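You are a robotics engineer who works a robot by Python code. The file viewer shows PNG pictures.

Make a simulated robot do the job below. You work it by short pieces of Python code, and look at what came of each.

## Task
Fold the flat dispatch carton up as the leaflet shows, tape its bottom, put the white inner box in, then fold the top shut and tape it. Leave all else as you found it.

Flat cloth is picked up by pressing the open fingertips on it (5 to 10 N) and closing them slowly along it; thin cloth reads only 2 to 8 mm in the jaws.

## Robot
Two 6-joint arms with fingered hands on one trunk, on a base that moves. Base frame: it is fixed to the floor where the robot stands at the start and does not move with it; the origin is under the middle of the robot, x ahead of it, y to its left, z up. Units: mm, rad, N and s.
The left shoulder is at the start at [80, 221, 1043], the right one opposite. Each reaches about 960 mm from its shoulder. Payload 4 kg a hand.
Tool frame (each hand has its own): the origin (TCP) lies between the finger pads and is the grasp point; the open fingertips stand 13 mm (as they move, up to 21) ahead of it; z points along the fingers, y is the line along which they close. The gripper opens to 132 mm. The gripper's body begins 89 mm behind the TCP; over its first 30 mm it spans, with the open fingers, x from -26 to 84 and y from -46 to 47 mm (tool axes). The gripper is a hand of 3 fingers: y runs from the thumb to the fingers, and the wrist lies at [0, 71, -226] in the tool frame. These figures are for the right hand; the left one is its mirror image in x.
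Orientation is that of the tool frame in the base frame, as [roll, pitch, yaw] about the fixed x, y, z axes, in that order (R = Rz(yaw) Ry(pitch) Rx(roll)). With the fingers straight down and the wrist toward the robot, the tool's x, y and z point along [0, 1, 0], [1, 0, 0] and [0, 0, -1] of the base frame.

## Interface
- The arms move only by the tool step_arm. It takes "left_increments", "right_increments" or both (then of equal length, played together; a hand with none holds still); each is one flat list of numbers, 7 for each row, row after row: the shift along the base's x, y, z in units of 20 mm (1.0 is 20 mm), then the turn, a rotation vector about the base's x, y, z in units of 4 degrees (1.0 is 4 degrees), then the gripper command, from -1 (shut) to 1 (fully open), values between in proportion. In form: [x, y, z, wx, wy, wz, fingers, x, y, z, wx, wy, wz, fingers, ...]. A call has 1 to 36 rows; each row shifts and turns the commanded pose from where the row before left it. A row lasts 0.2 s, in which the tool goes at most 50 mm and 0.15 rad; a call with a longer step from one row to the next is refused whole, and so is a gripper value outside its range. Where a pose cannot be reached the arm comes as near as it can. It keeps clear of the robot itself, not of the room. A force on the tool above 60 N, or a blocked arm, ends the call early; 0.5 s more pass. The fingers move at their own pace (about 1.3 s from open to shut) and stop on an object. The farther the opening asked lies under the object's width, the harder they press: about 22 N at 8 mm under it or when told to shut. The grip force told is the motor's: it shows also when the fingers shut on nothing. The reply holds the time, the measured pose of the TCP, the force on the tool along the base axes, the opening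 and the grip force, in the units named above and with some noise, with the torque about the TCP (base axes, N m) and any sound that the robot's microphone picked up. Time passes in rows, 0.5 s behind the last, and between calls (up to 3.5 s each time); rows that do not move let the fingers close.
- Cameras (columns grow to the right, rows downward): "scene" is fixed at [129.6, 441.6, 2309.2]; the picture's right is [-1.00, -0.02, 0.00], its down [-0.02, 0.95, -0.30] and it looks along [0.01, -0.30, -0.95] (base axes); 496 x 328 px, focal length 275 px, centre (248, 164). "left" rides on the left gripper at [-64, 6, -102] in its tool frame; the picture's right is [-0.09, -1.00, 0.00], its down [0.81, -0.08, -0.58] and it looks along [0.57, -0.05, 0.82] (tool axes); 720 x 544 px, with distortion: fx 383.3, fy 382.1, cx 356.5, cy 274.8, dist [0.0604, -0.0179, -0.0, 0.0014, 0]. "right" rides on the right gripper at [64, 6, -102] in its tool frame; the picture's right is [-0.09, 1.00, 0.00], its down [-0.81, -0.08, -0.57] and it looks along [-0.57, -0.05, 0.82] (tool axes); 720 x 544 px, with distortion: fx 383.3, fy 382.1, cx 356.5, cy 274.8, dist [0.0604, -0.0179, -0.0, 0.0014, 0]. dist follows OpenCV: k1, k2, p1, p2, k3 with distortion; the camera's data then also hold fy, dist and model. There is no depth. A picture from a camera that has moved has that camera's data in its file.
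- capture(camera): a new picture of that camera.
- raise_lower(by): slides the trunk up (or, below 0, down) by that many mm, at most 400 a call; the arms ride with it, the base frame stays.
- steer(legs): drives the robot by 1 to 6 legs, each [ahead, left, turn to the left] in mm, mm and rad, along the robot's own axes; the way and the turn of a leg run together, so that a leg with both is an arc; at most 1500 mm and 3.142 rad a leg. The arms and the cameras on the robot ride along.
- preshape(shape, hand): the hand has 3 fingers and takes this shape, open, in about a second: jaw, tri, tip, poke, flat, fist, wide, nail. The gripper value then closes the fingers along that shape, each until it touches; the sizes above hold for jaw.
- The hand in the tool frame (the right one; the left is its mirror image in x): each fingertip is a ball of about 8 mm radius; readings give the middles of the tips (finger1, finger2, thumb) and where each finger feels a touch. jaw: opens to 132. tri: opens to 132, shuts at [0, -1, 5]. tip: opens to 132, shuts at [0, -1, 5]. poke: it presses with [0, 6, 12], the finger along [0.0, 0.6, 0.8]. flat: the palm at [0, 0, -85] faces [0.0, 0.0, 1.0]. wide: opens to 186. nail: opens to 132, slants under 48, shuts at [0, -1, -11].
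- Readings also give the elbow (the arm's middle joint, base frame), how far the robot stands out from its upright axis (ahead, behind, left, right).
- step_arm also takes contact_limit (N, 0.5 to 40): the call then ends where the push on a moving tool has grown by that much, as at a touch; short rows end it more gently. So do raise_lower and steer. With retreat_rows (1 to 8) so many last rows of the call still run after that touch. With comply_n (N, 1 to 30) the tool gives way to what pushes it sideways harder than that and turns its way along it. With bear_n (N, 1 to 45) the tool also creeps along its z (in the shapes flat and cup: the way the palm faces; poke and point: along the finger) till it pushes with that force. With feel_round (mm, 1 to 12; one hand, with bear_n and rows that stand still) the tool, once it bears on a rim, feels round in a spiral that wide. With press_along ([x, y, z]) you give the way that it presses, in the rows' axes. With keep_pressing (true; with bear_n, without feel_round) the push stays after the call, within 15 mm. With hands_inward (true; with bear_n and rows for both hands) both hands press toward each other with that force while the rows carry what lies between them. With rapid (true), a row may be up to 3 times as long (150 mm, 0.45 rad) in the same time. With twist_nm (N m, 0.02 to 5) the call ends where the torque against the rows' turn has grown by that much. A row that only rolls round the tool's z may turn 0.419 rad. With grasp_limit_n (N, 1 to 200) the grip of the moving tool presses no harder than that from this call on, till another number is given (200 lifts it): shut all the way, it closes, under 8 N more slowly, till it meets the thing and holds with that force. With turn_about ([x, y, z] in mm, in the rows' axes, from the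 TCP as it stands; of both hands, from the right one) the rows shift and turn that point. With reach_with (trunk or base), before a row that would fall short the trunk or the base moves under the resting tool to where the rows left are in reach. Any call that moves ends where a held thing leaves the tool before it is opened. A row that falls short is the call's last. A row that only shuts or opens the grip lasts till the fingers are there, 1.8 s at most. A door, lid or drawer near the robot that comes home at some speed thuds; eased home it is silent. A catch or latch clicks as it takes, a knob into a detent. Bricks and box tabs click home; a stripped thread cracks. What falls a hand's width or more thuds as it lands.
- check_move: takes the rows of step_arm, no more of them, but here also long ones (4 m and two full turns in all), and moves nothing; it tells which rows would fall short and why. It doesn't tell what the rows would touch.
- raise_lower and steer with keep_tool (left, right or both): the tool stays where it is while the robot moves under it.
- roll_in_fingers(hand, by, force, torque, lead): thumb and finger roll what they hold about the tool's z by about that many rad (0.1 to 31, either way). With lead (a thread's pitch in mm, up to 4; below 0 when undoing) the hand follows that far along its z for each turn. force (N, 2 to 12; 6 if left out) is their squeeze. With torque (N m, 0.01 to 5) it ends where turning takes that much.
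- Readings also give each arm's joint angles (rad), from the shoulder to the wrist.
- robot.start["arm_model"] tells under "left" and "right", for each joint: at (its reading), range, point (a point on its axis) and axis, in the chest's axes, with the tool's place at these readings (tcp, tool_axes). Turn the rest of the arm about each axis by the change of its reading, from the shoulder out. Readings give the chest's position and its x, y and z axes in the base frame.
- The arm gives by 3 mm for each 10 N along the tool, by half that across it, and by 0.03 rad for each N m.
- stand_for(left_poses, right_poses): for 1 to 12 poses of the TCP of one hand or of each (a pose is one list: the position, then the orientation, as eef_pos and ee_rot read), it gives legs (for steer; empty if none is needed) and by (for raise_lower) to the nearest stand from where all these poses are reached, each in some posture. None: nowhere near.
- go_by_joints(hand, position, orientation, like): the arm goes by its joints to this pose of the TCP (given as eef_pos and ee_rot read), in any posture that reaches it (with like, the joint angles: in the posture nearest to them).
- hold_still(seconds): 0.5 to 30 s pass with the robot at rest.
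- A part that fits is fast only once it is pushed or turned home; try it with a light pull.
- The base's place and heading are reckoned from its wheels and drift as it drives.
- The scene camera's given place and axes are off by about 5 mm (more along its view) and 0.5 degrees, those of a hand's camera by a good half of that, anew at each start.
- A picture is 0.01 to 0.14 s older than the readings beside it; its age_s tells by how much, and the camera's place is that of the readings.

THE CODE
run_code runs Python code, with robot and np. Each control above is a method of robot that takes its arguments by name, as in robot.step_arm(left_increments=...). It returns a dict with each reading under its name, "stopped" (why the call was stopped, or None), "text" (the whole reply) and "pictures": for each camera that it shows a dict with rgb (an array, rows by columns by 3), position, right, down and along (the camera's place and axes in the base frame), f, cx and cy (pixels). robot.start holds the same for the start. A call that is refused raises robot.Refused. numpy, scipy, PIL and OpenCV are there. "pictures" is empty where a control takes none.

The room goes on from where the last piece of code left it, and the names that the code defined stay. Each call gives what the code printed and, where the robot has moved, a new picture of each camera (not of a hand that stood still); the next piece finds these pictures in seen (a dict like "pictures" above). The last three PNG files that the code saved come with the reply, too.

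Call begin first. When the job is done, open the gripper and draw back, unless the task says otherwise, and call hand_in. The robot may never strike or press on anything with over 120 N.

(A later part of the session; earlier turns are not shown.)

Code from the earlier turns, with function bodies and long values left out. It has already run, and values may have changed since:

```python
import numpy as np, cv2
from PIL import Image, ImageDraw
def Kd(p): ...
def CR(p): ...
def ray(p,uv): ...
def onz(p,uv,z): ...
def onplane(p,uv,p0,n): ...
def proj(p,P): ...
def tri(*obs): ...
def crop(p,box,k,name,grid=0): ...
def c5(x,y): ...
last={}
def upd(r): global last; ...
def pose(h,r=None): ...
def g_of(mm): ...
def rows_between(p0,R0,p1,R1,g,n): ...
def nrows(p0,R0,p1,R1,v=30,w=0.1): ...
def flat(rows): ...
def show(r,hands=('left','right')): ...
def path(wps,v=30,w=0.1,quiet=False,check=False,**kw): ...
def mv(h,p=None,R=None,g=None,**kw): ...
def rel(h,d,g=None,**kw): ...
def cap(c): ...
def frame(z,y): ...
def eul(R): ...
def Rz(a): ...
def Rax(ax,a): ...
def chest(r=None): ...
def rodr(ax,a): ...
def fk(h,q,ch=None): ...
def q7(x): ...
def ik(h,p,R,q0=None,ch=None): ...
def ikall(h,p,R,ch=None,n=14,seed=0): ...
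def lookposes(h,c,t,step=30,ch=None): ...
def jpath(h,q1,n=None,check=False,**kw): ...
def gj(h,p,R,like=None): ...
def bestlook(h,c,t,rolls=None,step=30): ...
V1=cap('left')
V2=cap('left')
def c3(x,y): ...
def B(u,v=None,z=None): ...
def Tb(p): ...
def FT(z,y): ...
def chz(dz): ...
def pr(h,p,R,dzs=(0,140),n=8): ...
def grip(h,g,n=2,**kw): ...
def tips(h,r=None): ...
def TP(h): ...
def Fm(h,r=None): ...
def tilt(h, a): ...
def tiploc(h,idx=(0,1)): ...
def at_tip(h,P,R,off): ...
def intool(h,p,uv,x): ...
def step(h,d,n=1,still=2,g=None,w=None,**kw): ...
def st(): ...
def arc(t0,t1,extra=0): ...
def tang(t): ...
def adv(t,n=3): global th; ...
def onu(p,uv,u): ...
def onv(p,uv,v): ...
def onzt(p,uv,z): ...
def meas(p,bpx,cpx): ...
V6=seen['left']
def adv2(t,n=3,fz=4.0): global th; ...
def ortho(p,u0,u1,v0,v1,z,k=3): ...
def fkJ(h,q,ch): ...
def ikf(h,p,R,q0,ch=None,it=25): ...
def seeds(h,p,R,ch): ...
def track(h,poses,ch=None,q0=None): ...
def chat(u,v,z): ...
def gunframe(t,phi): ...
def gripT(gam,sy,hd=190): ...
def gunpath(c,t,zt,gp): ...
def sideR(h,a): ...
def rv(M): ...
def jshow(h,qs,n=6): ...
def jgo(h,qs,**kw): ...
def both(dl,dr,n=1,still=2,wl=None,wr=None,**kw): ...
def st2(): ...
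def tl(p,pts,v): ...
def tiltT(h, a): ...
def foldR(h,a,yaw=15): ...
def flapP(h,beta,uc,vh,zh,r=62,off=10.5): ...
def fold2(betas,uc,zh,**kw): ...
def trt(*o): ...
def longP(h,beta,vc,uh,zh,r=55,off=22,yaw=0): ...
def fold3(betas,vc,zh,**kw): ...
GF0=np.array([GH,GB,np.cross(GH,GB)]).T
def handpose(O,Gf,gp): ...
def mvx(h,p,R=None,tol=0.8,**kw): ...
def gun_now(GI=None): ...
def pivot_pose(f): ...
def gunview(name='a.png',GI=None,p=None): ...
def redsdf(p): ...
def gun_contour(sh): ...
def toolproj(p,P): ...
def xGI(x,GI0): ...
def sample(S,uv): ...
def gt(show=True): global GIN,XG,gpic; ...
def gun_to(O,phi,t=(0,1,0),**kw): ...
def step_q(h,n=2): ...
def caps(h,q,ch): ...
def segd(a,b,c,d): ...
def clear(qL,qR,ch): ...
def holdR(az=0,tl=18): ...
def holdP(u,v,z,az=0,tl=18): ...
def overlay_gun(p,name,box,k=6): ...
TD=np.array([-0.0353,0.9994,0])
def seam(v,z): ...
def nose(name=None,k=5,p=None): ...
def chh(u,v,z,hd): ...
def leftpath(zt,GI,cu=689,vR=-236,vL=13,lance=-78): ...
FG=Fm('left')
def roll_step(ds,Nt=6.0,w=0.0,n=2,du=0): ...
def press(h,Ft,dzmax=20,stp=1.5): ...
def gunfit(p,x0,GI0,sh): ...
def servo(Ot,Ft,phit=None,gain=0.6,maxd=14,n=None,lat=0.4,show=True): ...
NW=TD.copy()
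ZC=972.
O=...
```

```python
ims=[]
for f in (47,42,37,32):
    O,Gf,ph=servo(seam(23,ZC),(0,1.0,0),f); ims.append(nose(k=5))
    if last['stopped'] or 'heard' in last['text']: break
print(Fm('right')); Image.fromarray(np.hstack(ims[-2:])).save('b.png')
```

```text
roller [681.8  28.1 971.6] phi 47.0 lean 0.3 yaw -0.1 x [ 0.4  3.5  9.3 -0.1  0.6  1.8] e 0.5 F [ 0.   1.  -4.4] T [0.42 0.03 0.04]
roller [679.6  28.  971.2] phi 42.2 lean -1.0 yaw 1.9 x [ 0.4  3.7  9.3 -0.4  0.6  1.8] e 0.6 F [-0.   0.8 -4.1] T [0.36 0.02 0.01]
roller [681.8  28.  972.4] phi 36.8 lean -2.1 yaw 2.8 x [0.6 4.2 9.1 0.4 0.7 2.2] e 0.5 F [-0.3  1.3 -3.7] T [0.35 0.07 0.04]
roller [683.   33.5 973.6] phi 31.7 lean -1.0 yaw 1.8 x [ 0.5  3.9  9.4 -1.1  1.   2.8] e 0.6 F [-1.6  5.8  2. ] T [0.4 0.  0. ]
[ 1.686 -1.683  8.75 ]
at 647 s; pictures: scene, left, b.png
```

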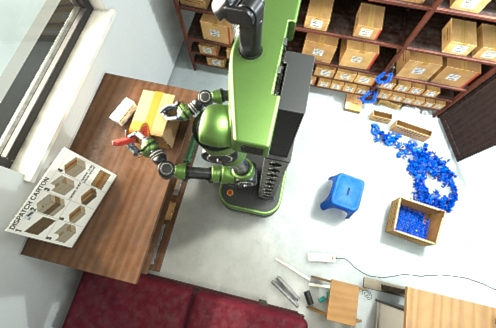

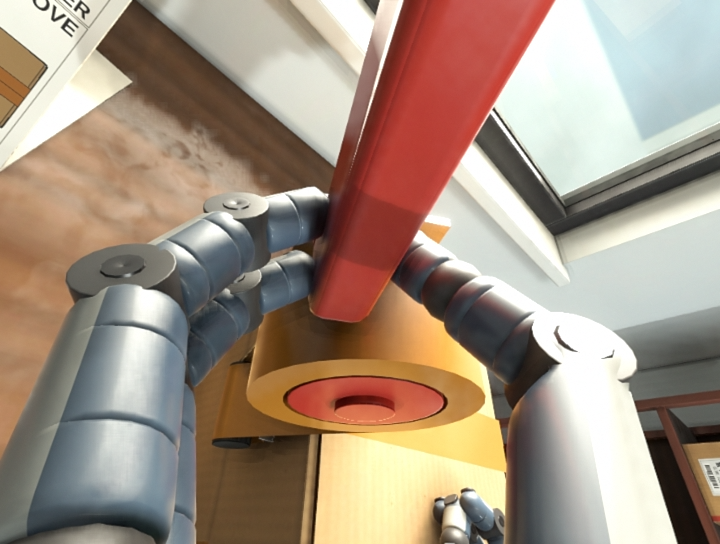

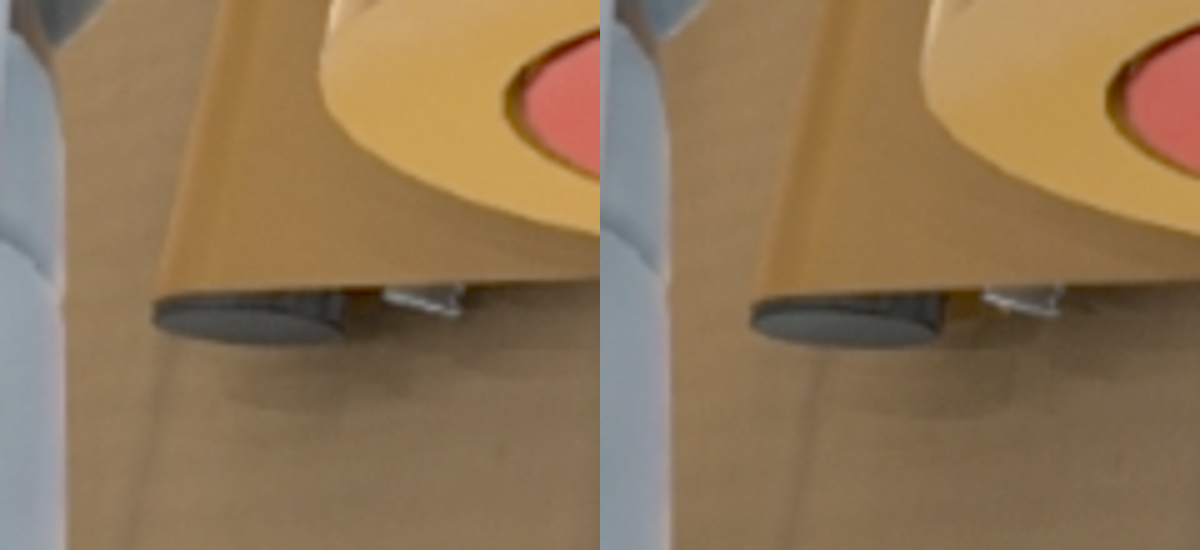

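```python
print([l for l in last['text'].split('\n') if 'heard' in l])
step('left',(0,2,2.5),n=1,still=3); gt()
step('left',(0,14,2),n=4,still=3); gt(); a=nose(k=5)
step('left',(0,12,0),n=4,still=3); gt(); b=nose(k=5)
print(Fm('right')); Image.fromarray(np.hstack([a,b])).save('b.png')
```

```text
[]
roller [683.3  33.8 973.4] phi 31.6 lean -0.7 yaw 1.5 x [0.4 3.9 9.4 0.1 0.8 2.4] e 0.6 F [-0.7  3.  -2.2] T [ 0.39  0.06 -0.01]
roller [683.4  38.5 976. ] phi 34.0 lean 0.1 yaw 0.4 x [-0.5  2.9  7.5  2.8  0.2  0.7] e 0.6 F [ 0.3  0.4 -3.9] T [0.23 0.02 0.  ]
roller [682.   48.  976.5] phi 34.0 lean -0.0 yaw 0.5 x [-0.4  3.   7.4  3.   0.2  0.8] e 0.7 F [-0.2  0.  -3.9] T [ 0.23  0.03 -0.01]
[ 0.605 -0.947  9.29 ]
at 651 s; pictures: scene, left, b.png
```

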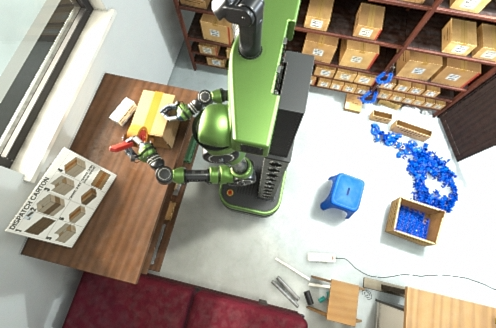

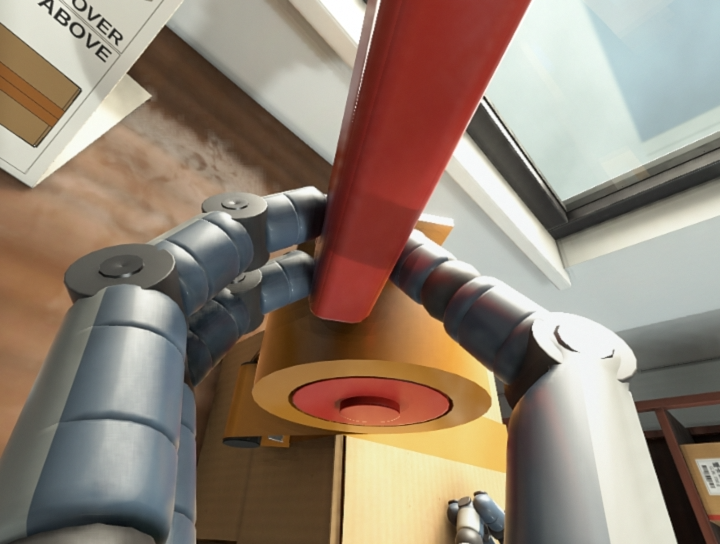

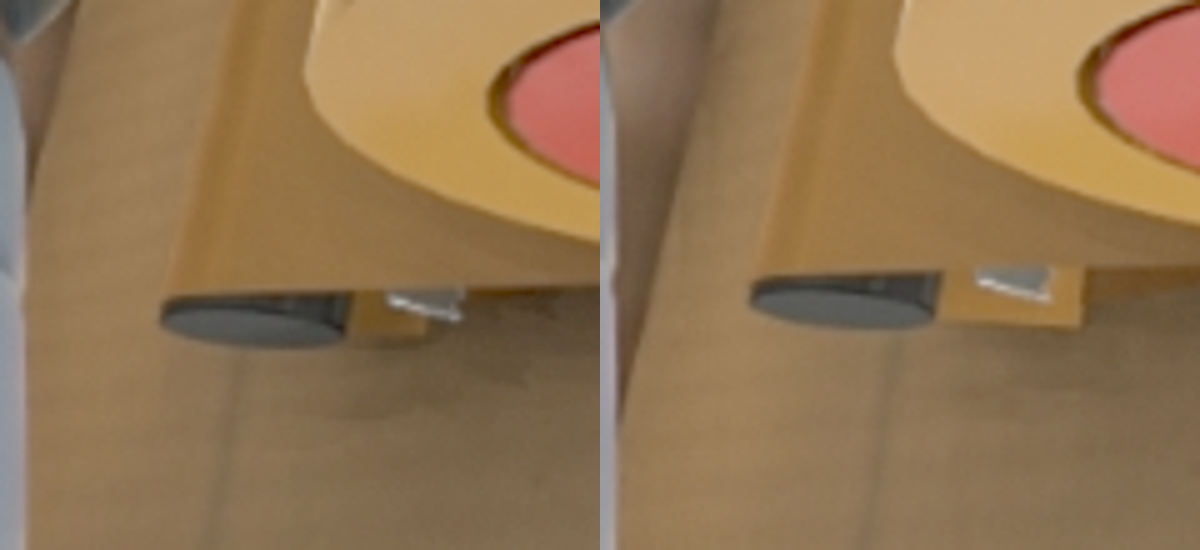

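```python
O0=np.array([678.3,204.5,869])
def togun(p,uv,z,dv=0): return (GF0.T@(onzt(p,uv,z)+[0,dv,0]-O0)).round(1)
print('V2 plate upper edge',[togun(V2,x,842.5,4.3) for x in [(322,291),(349,303),(363,310),(384,319)]])
print('V2 plate lower edge',[togun(V2,x,842.5,4.3) for x in [(300,346),(341,338),(368,337.5)]])
print('V2 blade top',[togun(V2,x,895,4.3) for x in [(366,307),(359,322)]],'roller',togun(V2,(388.5,335),896.4,4.3))
print('V1 plate upper',[togun(V1,x,842.5,4.3) for x in [(418,230),(440,239)]],'V1 blade',[togun(V1,x,895,4.3) for x in [(476,226),(470,240)]])
print('V6 plate',[togun(V6,x,842.5) for x in [(628,183),(647,228),(628,97),(720,140)]],'blade',[togun(V6,x,895) for x in [(561,175),(596,156)]],'roller',togun(V6,(565,110),896.4))
ortho(V2,650,780,180,330,842.5,6).save('a.png')
```

```text
V2 plate upper edge [array([54.5, 53.5, 26.5]), array([32.8, 34.8, 26.5]), array([22. , 24.6, 26.5]), array([ 5.6, 10.9, 26.5])]
V2 plate lower edge [array([90.2,  9.6, 26.5]), array([49.8,  5.6, 26.5]), array([25.1, -1.2, 26.5])]
V2 blade top [array([ 12.1,  25.7, -26. ]), array([ 21. ,  15.9, -26. ])] roller [  1.4  -0.5 -27.4]
V1 plate upper [array([47.9, 51.3, 26.5]), array([31. , 36.7, 26.5])] V1 blade [array([ 12.4,  26.9, -26. ]), array([ 20.6,  17.3, -26. ])]
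V6 plate [array([30.8, 36.9, 26.5]), array([50. , 56.4, 26.5]), array([11. , -2.7, 26.5]), array([55.1,  6.8, 26.5])] blade [array([ 10.9,  28.2, -26. ]), array([ 21.2,  15.6, -26. ])] roller [  1.    0.5 -27.4]
at 651 s; pictures: a.png
```

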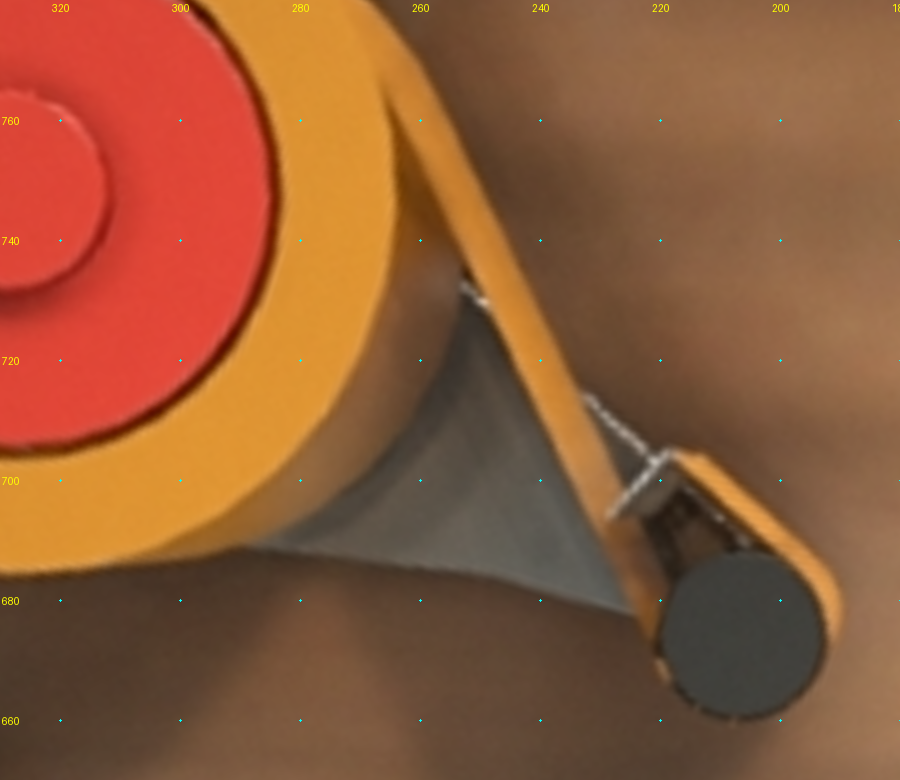

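```python
step('right',(0,0,14),n=3); r=grip('right',1,3)
cO=np.array([-12,74,5.])
def holdO(u,v,z,az=0,tl=14): R=holdR(az,tl); return (B(u,v,z)-R@cO,R)
P=holdO(622,-48,1048,0,14); q,e,m=ikf('right',*P,last['right_joint angles']); print(q,e,m,clear(np.array(last['left_joint angles']),q,chest()))
r=mv('right',*P,v=15); print(tips('right'))
press('right',7,dzmax=22)
p=cap('right'); Image.fromarray(p['rgb']).save('a.png')
```

```text
right open 132.0 gf 0.0 [[12.4, 74.1, 5.7], [-11.4, 74.1, 6.3], [-0.1, -75.2, 4.3]] F [0.4, -0.1, 1.4] None
[-0.915 -0.177  0.     1.865  2.536  0.371 -0.797] 0.0025282393401356456 0.3260121676563714 49.7558045700073
right pos [ 612.   -99.4 1061. ] rot [ 3.13  -1.329 -0.193] F [-0.2, 0.3, -0.4] open 132.0 gf 0.1
  > right joints allow a turn about the tool's z of: [0.0, -5.76]
  > stops so far: 1
[[ 627.941  -47.299 1071.88 ]
 [ 622.825  -47.364 1048.629]
 [ 623.596  101.967 1059.665]]
right [[626.3, -47.3, 1057.9], [620.2, -48.0, 1033.8], [621.4, 101.7, 1043.1]] [ 1.232 -0.327  7.63 ]
at 667 s; pictures: scene, right, a.png
```

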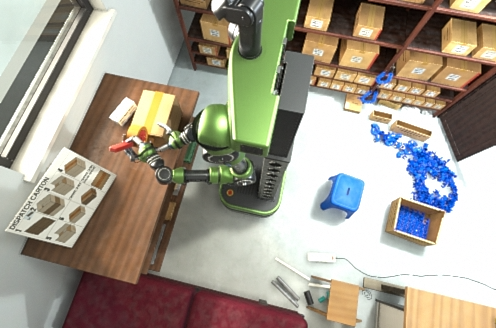

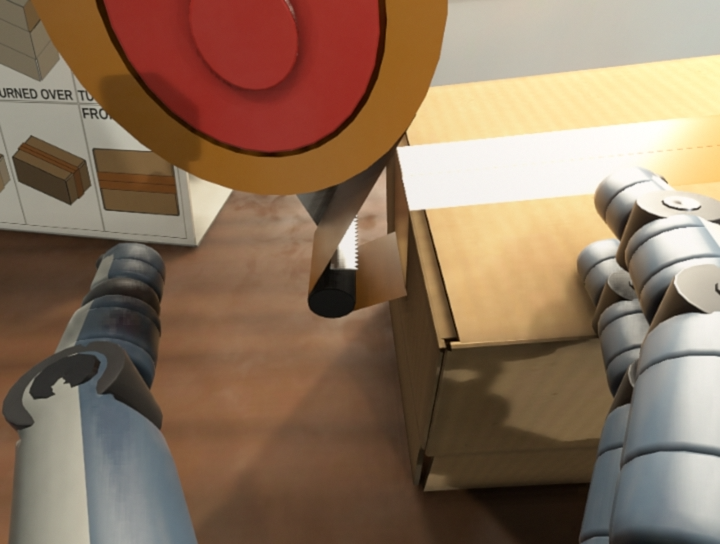

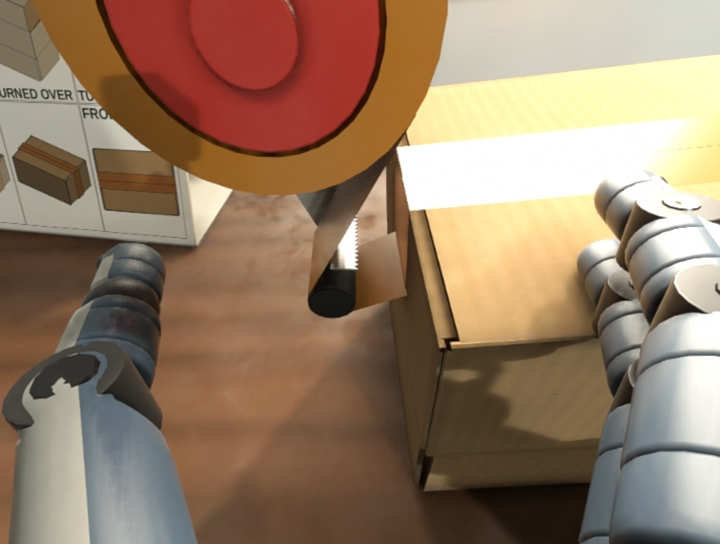

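```python
O,Gf,ph=gt()
crop(p,(280,130,460,340),6,'a.png',20)
un=O[0]-27
print('roller',onu(p,(331.5,300),un),'blade',onu(p,(357,268),un+1),'anchor',onu(p,(405,294),659),'top edge',onu(p,(412,210),659))
print('wall',onzt(p,(443,349),1024),onzt(p,(423,490),839))
```

```text
roller [682.3  49.2 975.8] phi 33.9 lean 0.1 yaw 0.5 x [-0.3  3.   7.6  2.8  0.3  0.8] e 0.5 F [ 0.2  0.1 -4.5] T [ 0.23  0.06 -0.02]
roller [655.315  45.258 973.519] blade [656.315  30.458 995.691] anchor [659.      6.919 970.258] top edge [ 659.       5.371 1026.274]
wall [ 594.207    3.265 1024.   ] [596.965  -0.99  839.   ]
at 667 s; pictures: a.png
```

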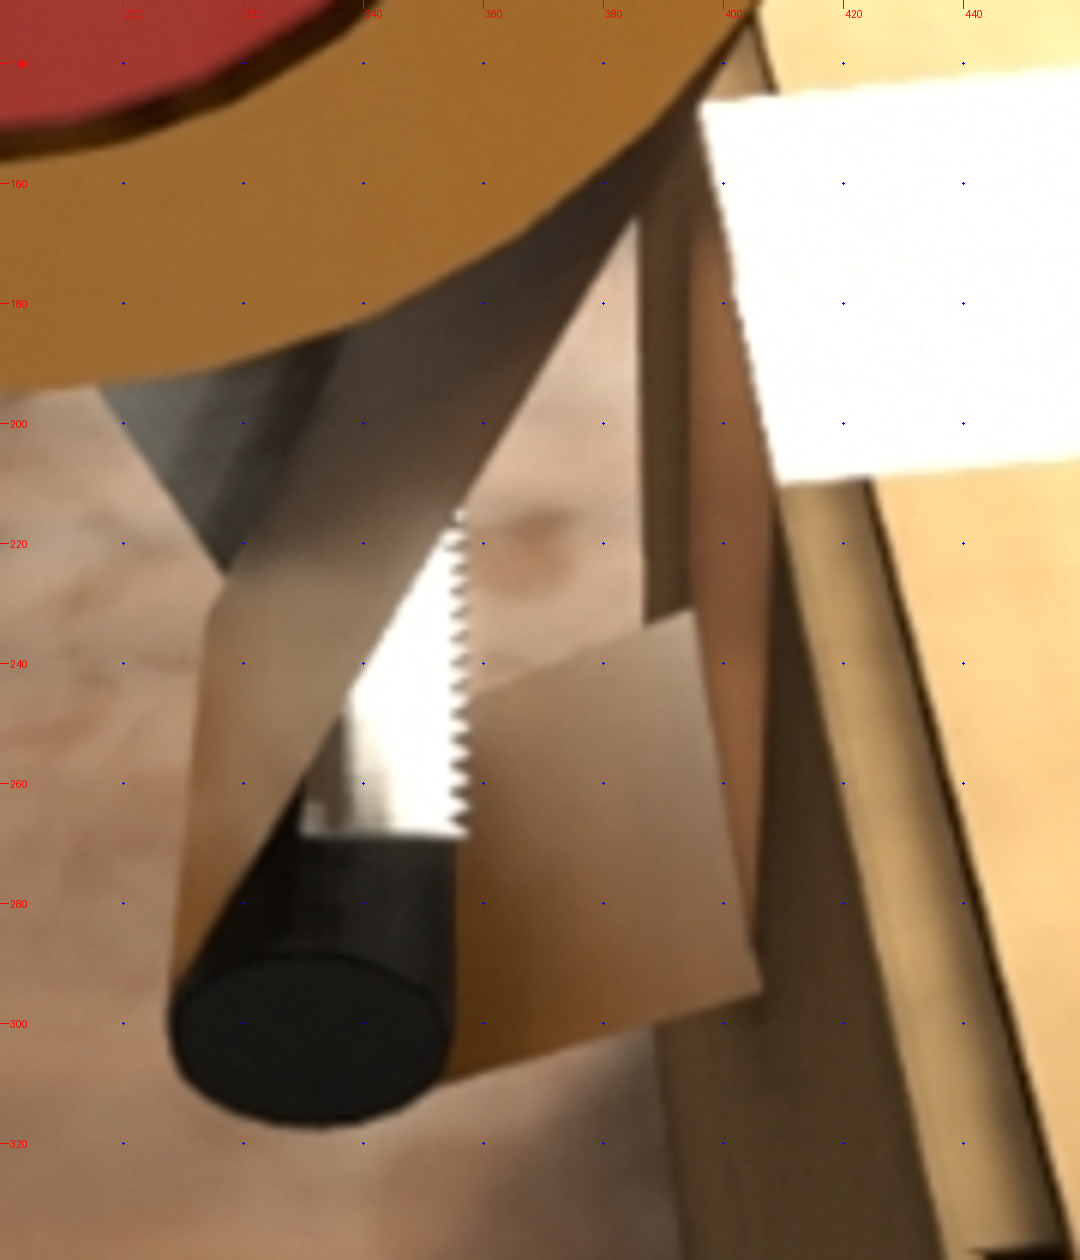

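```python
def side(k=3,box=(270,150,450,350)):
    p=cap('right'); return np.array(Image.fromarray(p['rgb']).crop(box).resize(((box[2]-box[0])*k,(box[3]-box[1])*k),Image.BICUBIC))
def grid(ims,name='a.png',c=3):
    ims=list(ims)
    while len(ims)%c: ims.append(np.zeros_like(ims[0]))
    Image.fromarray(np.vstack([np.hstack(ims[i:i+c]) for i in range(0,len(ims),c)])).save(name)
ims=[]
O,Gf,ph=servo(seam(36,966),(0,0,0),36,maxd=20)
O,Gf,ph=servo(seam(29,960),(0,0,0),36); ims.append(side())
for i in range(5):
    step('left',(0,-2.5,0),still=4); O,Gf,ph=gt(); ims.append(side())
grid(ims)
```

```text
roller [682.1  38.7 965. ] phi 35.7 lean -0.3 yaw 0.0 x [-2.1  2.1  7.7  3.2  0.4 -0.2] e 0.6 F [ 0.1  0.2 -4. ] T [ 0.25  0.03 -0.03]
roller [682.9  33.1 959.5] phi 35.5 lean -1.6 yaw 2.2 x [-2.1  2.5  8.   2.9  0.5  0.1] e 0.6 F [-0.3  2.4 -1.9] T [0.27 0.04 0.01]
roller [683.3  34.2 960.4] phi 34.5 lean -1.8 yaw 2.4 x [-2.   2.6  8.9  2.3  0.4  0.6] e 0.7 F [ 0.2  4.5 -0.3] T [ 0.35 -0.01 -0.05]
roller [683.   35.  960.7] phi 33.8 lean -1.7 yaw 2.4 x [-1.9  2.5  9.4  1.9  0.4  0.7] e 0.7 F [0.3 6.5 2.3] T [ 0.4   0.06 -0.03]
roller [685.7  33.5 959.8] phi 34.0 lean -1.9 yaw 2.3 x [-2.2  2.6  9.3  2.7  0.4  0.8] e 0.8 F [1.4 7.3 2.6] T [0.4 0.  0. ]
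roller [685.2  32.2 960.7] phi 33.2 lean -1.7 yaw 2.3 x [-2.   2.4 10.1  2.3  0.3  0.8] e 0.7 F [0.8 9.1 3.4] T [ 0.43  0.04 -0.02]
roller [684.3  29.5 960.6] phi 33.4 lean -2.0 yaw 2.8 x [-1.7  2.7  9.9  2.1  0.4  0.9] e 0.6 F [0.8 8.1 3.5] T [0.39 0.02 0.01]
at 676 s; pictures: scene, left, a.png
```

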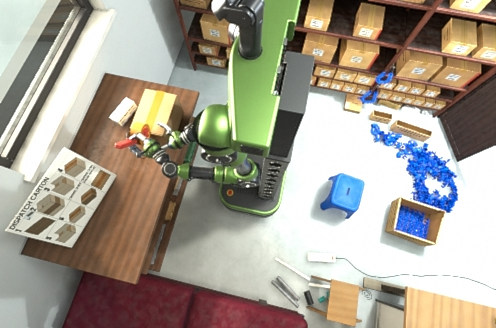

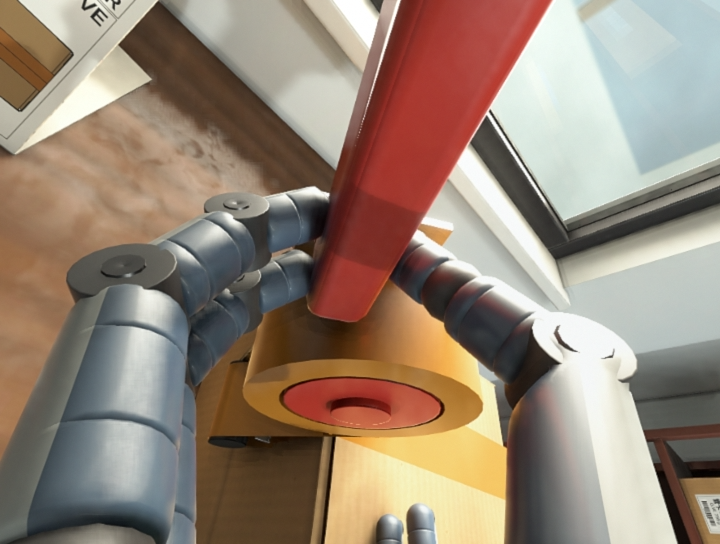

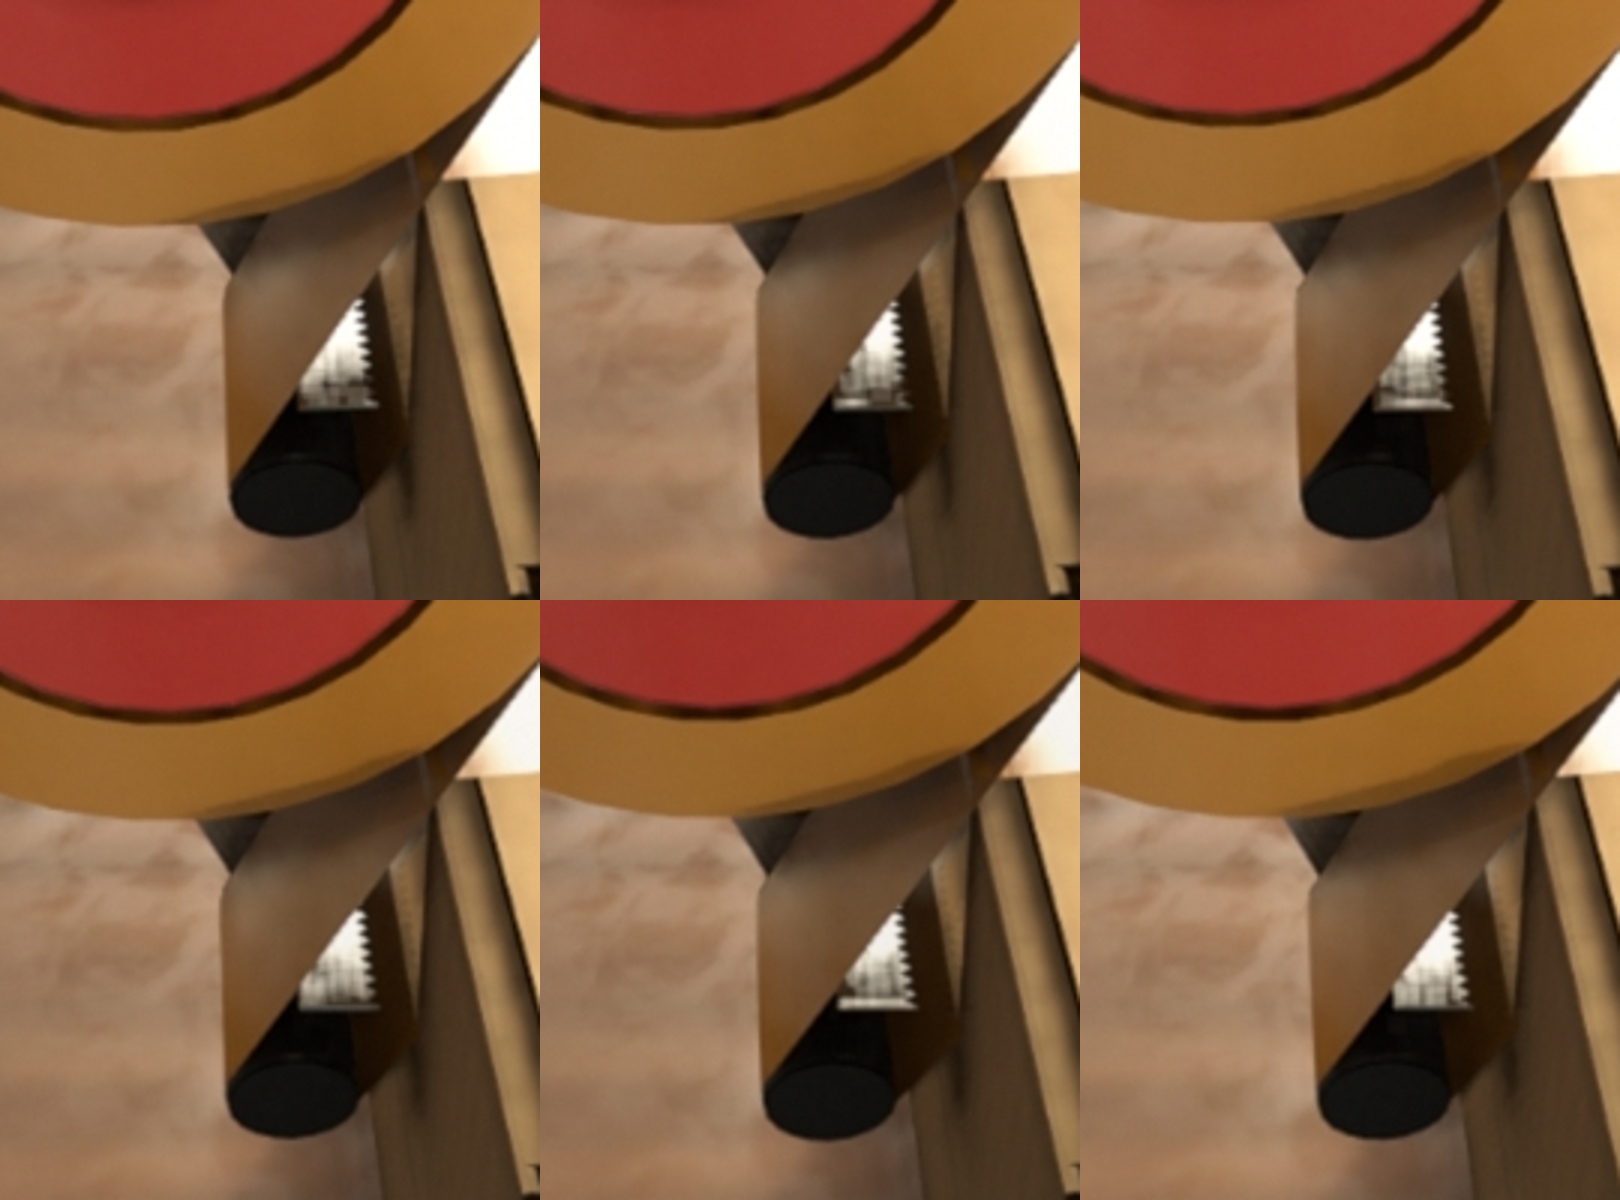

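```python
p=cap('right'); crop(p,(330,150,450,340),8,'a.png',10); pS=p; OS=gun_now()
step('left',(0,5,2),n=2,still=3); gt()
print(Fm('right'))
```

```text
roller [683.8  33.1 962.2] phi 33.4 lean -2.1 yaw 3.2 x [-1.2  3.1  9.9  0.6  0.6  1.4] e 0.7 F [ 0.4  3.1 -1.8] T [ 0.34  0.03 -0.03]
[-0.62  -3.958  7.2  ]
at 678 s; pictures: scene, a.png
```

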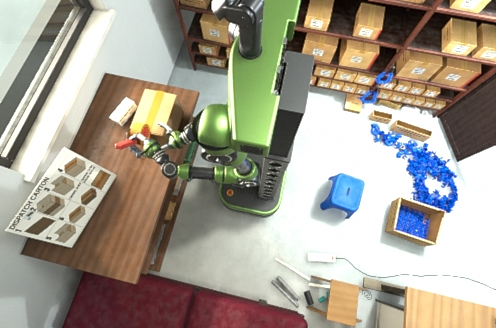

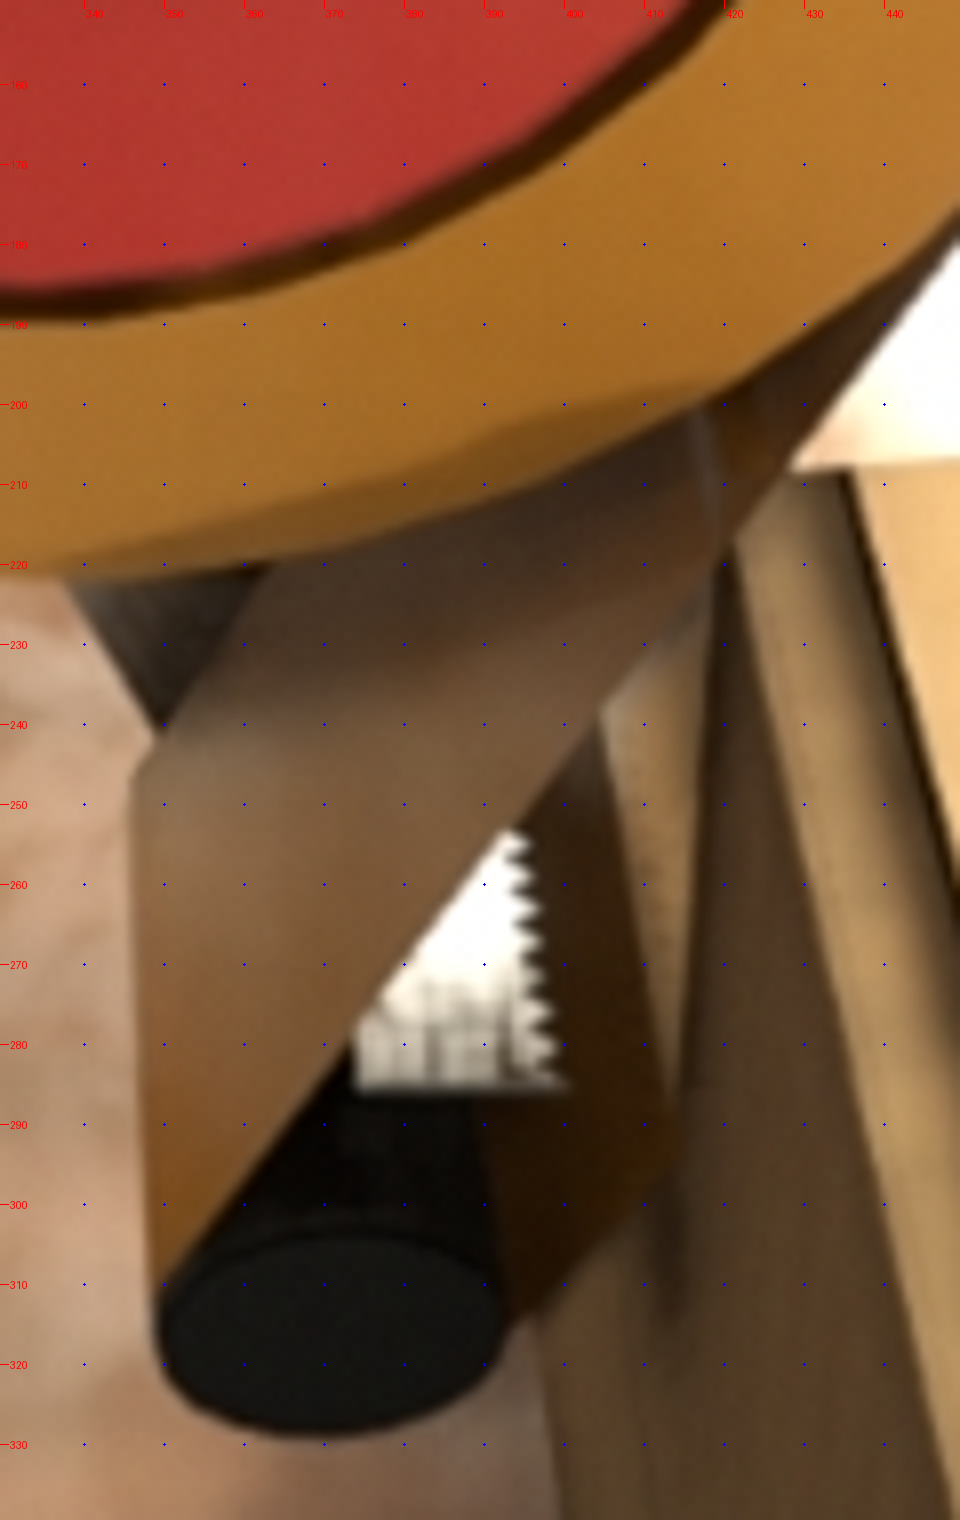

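```python
O,Gf=OS
def ing(uv,a): 
    X=Tb(onplane(pS,uv,B(O+Gf@[0,0,a]),B(Gf[:,2]))); return Gf.T@(X-O)
rc=ing((371,316.5),-27.5); print('roller centre',rc); rc[2]=0
for nm,uv,a in [('blade tip',(400.5,285.5),-26),('blade root',(374,285.5),-26),('anchor',(415,294),-24),('top edge',(419.5,209),-24),('span1',(360,297),-24),('span2',(440,191),-24),('roll1',(340,221),-24.5),('roll2',(400,208),-24.5),('roll3',(445,180),-24.5),('roller edge',(393,316),-27.5)]:
    print(nm,(ing(uv,a)-rc).round(1))
print('rim', [np.linalg.norm((ing(uv,-24.5)-rc)[:2]-[104.2,58.9]).round(1) for uv in [(340,221),(400,208),(445,180)]])
```

```text
roller centre [ -8.766  -0.916 -27.5  ]
blade tip [ 10.2  26.5 -26. ]
blade root [ 19.6  16.3 -26. ]
anchor [ -3.6  27.3 -24. ]
top edge [ 46.1  59.2 -24. ]
span1 [ 14.7   3.7 -24. ]
span2 [ 48.7  70.4 -24. ]
roll1 [ 63.6  29.8 -24.5]
roll2 [ 52.5  53.4 -24.5]
roll3 [ 52.6  74.5 -24.5]
roller edge [ -8.2   9.4 -27.5]
rim [np.float64(49.9), np.float64(52.0), np.float64(53.9)]
at 678 s; pictures: none, as the robot has not moved
```

```python
step('left',(0,14,8),n=3,still=3); gt()
O,Gf,ph=servo(seam(36,979),(0,0,0),39,maxd=25); O,Gf,ph=servo(seam(31,979),(0,0,0),39)
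ims=[side()]
for i in range(8):
    step('left',(0,-2.5,0),still=4); O,Gf,ph=gt(); ims.append(side())
    if Tb(last['left_ft_torque'])[0]>0.45 or Fm('left')[1]>6: break
grid(ims[-6:])
```

```text
roller [683.3  39.1 968.2] phi 35.1 lean -2.4 yaw 3.8 x [-0.8  3.6  8.4  2.1  0.3  1.1] e 0.6 F [ 0.2 -0.1 -4.2] T [0.27 0.07 0.04]
roller [684.2  37.3 978. ] phi 38.9 lean -1.5 yaw 2.2 x [-0.9  3.3  8.6  2.9  0.   0.7] e 0.5 F [-0.1  0.1 -4. ] T [0.25 0.04 0.02]
roller [682.4  31.7 979.1] phi 39.2 lean -0.9 yaw 1.7 x [-0.9  3.4  8.6  2.7  0.1  0.8] e 0.5 F [ 0.1  0.2 -4.1] T [ 0.25  0.04 -0.01]
roller [683.   31.3 979.5] phi 39.1 lean -0.9 yaw 1.7 x [-0.9  3.3  8.7  2.7  0.1  0.7] e 0.6 F [ 0.2 -0.3 -4.2] T [ 0.26  0.02 -0.02]
roller [682.8  26.7 979.4] phi 39.1 lean -0.9 yaw 1.8 x [-0.8  3.4  8.6  2.8  0.1  0.8] e 0.6 F [-0.2 -0.  -4.2] T [ 0.28  0.03 -0.02]
roller [682.   25.7 979.3] phi 38.9 lean -0.5 yaw 1.5 x [-0.9  3.   8.8  2.1 -0.   0.6] e 0.6 F [ 0.  -0.4 -4.2] T [ 0.26  0.05 -0.03]
roller [682.3  22.7 979.9] phi 39.0 lean -0.2 yaw 1.4 x [-0.7  2.7  8.8  2.2 -0.1  0.5] e 0.5 F [-0.   0.1 -3.9] T [0.2  0.03 0.  ]
roller [680.5  22.3 978.8] phi 38.9 lean -0.3 yaw 1.5 x [-0.6  2.8  8.9  1.5  0.1  0.8] e 0.5 F [-0.  -0.1 -3.9] T [ 0.23  0.02 -0.05]
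roller [680.7  23.  979.1] phi 37.7 lean -0.4 yaw 1.7 x [-0.5  3.1  9.8  0.3  0.3  1.5] e 0.5 F [ 0.1  0.7 -3.8] T [ 0.33  0.03 -0.04]
roller [681.1  24.9 979.1] phi 37.0 lean -1.1 yaw 2.1 x [-0.6  3.8 10.4 -0.9  0.8  2.6] e 0.9 F [-0.2  1.3 -3.7] T [ 0.37  0.04 -0.02]
  > heard: snap
roller [681.1  24.1 978.4] phi 36.3 lean -1.5 yaw 2.5 x [-0.4  4.2 11.1 -2.   1.2  3.3] e 1.0 F [-0.2  1.7 -3.4] T [ 0.48  0.03 -0.02]
at 691 s; pictures: scene, left, a.png
```

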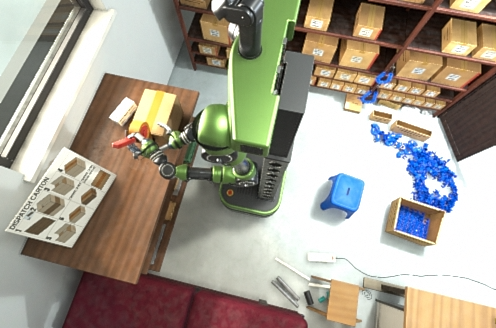

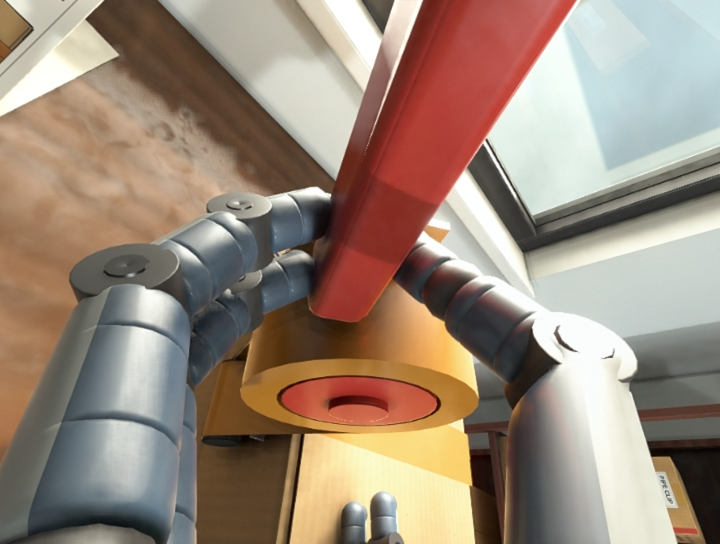

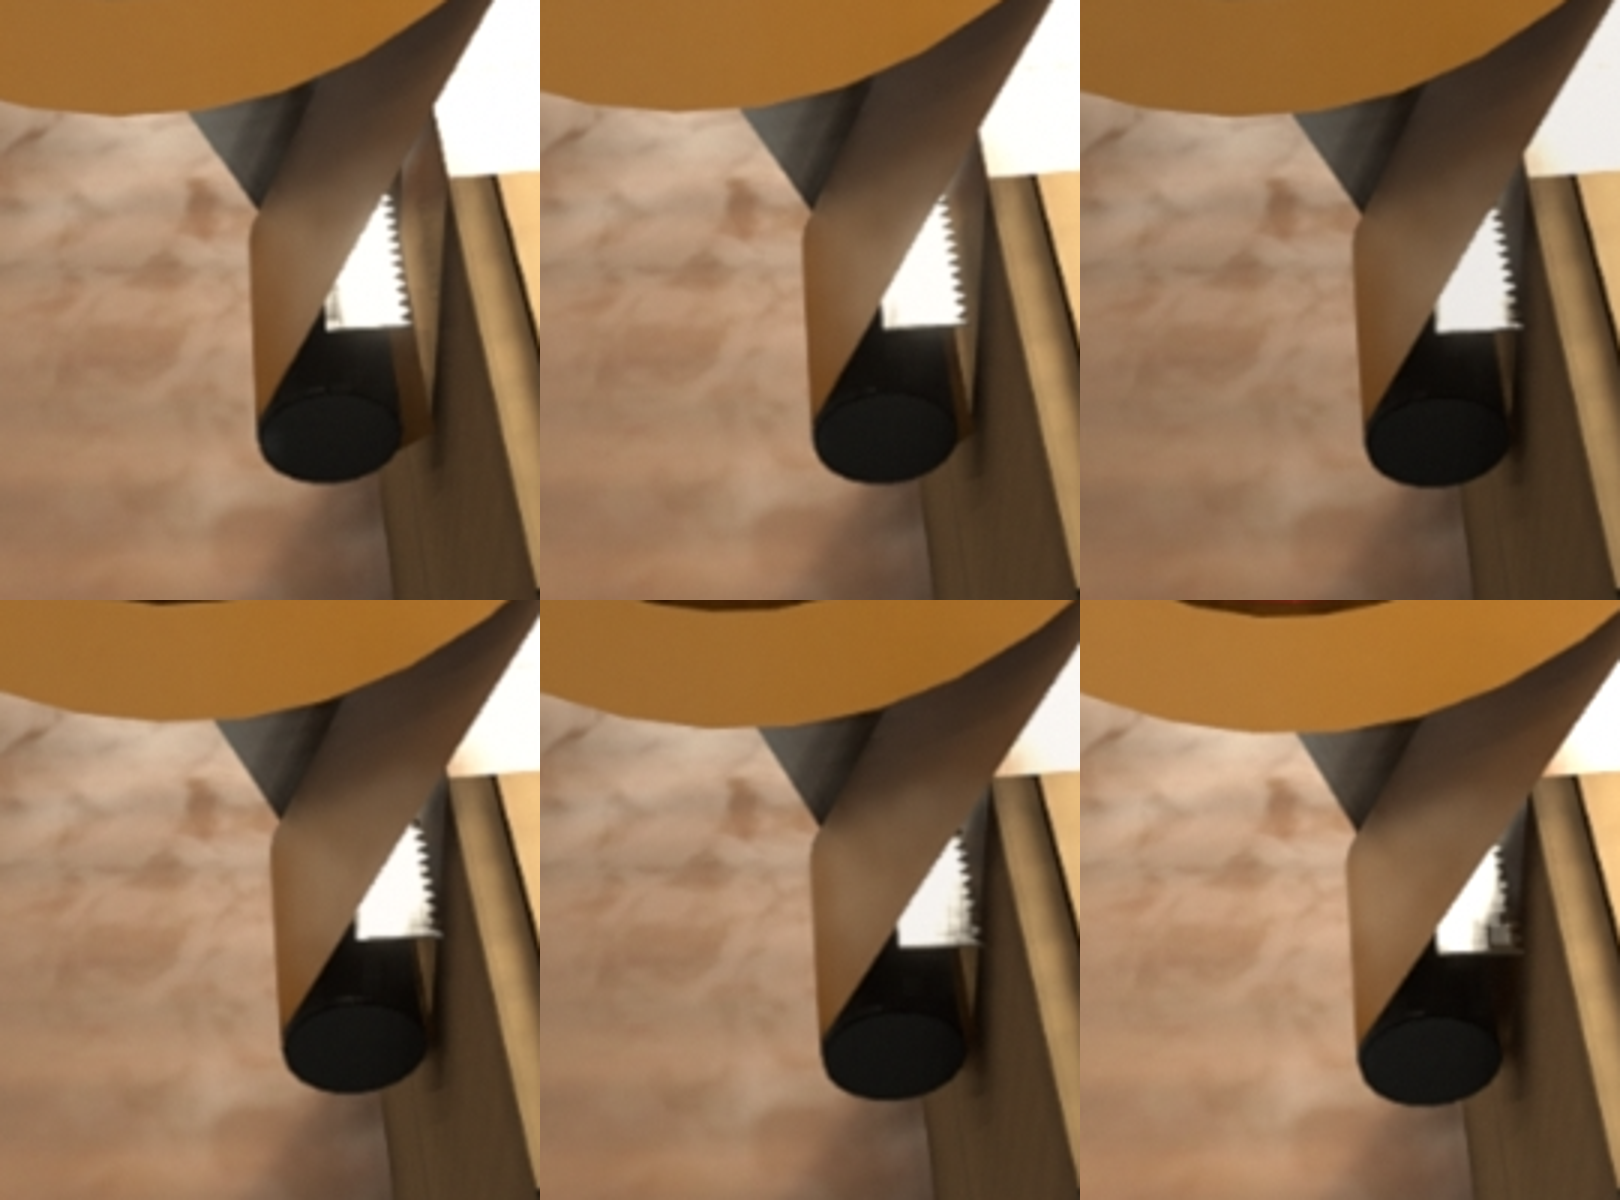

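```python
step('left',(0,14,0),n=4,still=3); gt(); a=side()
step('left',(0,45,10),n=6,still=3); gt(); b=side()
grid([a,b],c=2)
```

```text
roller [682.1  29.8 980. ] phi 38.5 lean -1.3 yaw 2.7 x [-0.1  3.9  9.1  0.1  0.5  2.3] e 0.9 F [ 0.1  0.4 -4.6] T [0.23 0.02 0.03]
roller [681.2  75.1 990.1] phi 38.0 lean -0.4 yaw 2.3 x [ 0.2  3.   9.7 -0.5  0.2  1.6] e 0.5 F [-0.1  0.3 -4.3] T [0.26 0.   0.06]
at 695 s; pictures: scene, left, a.png
```

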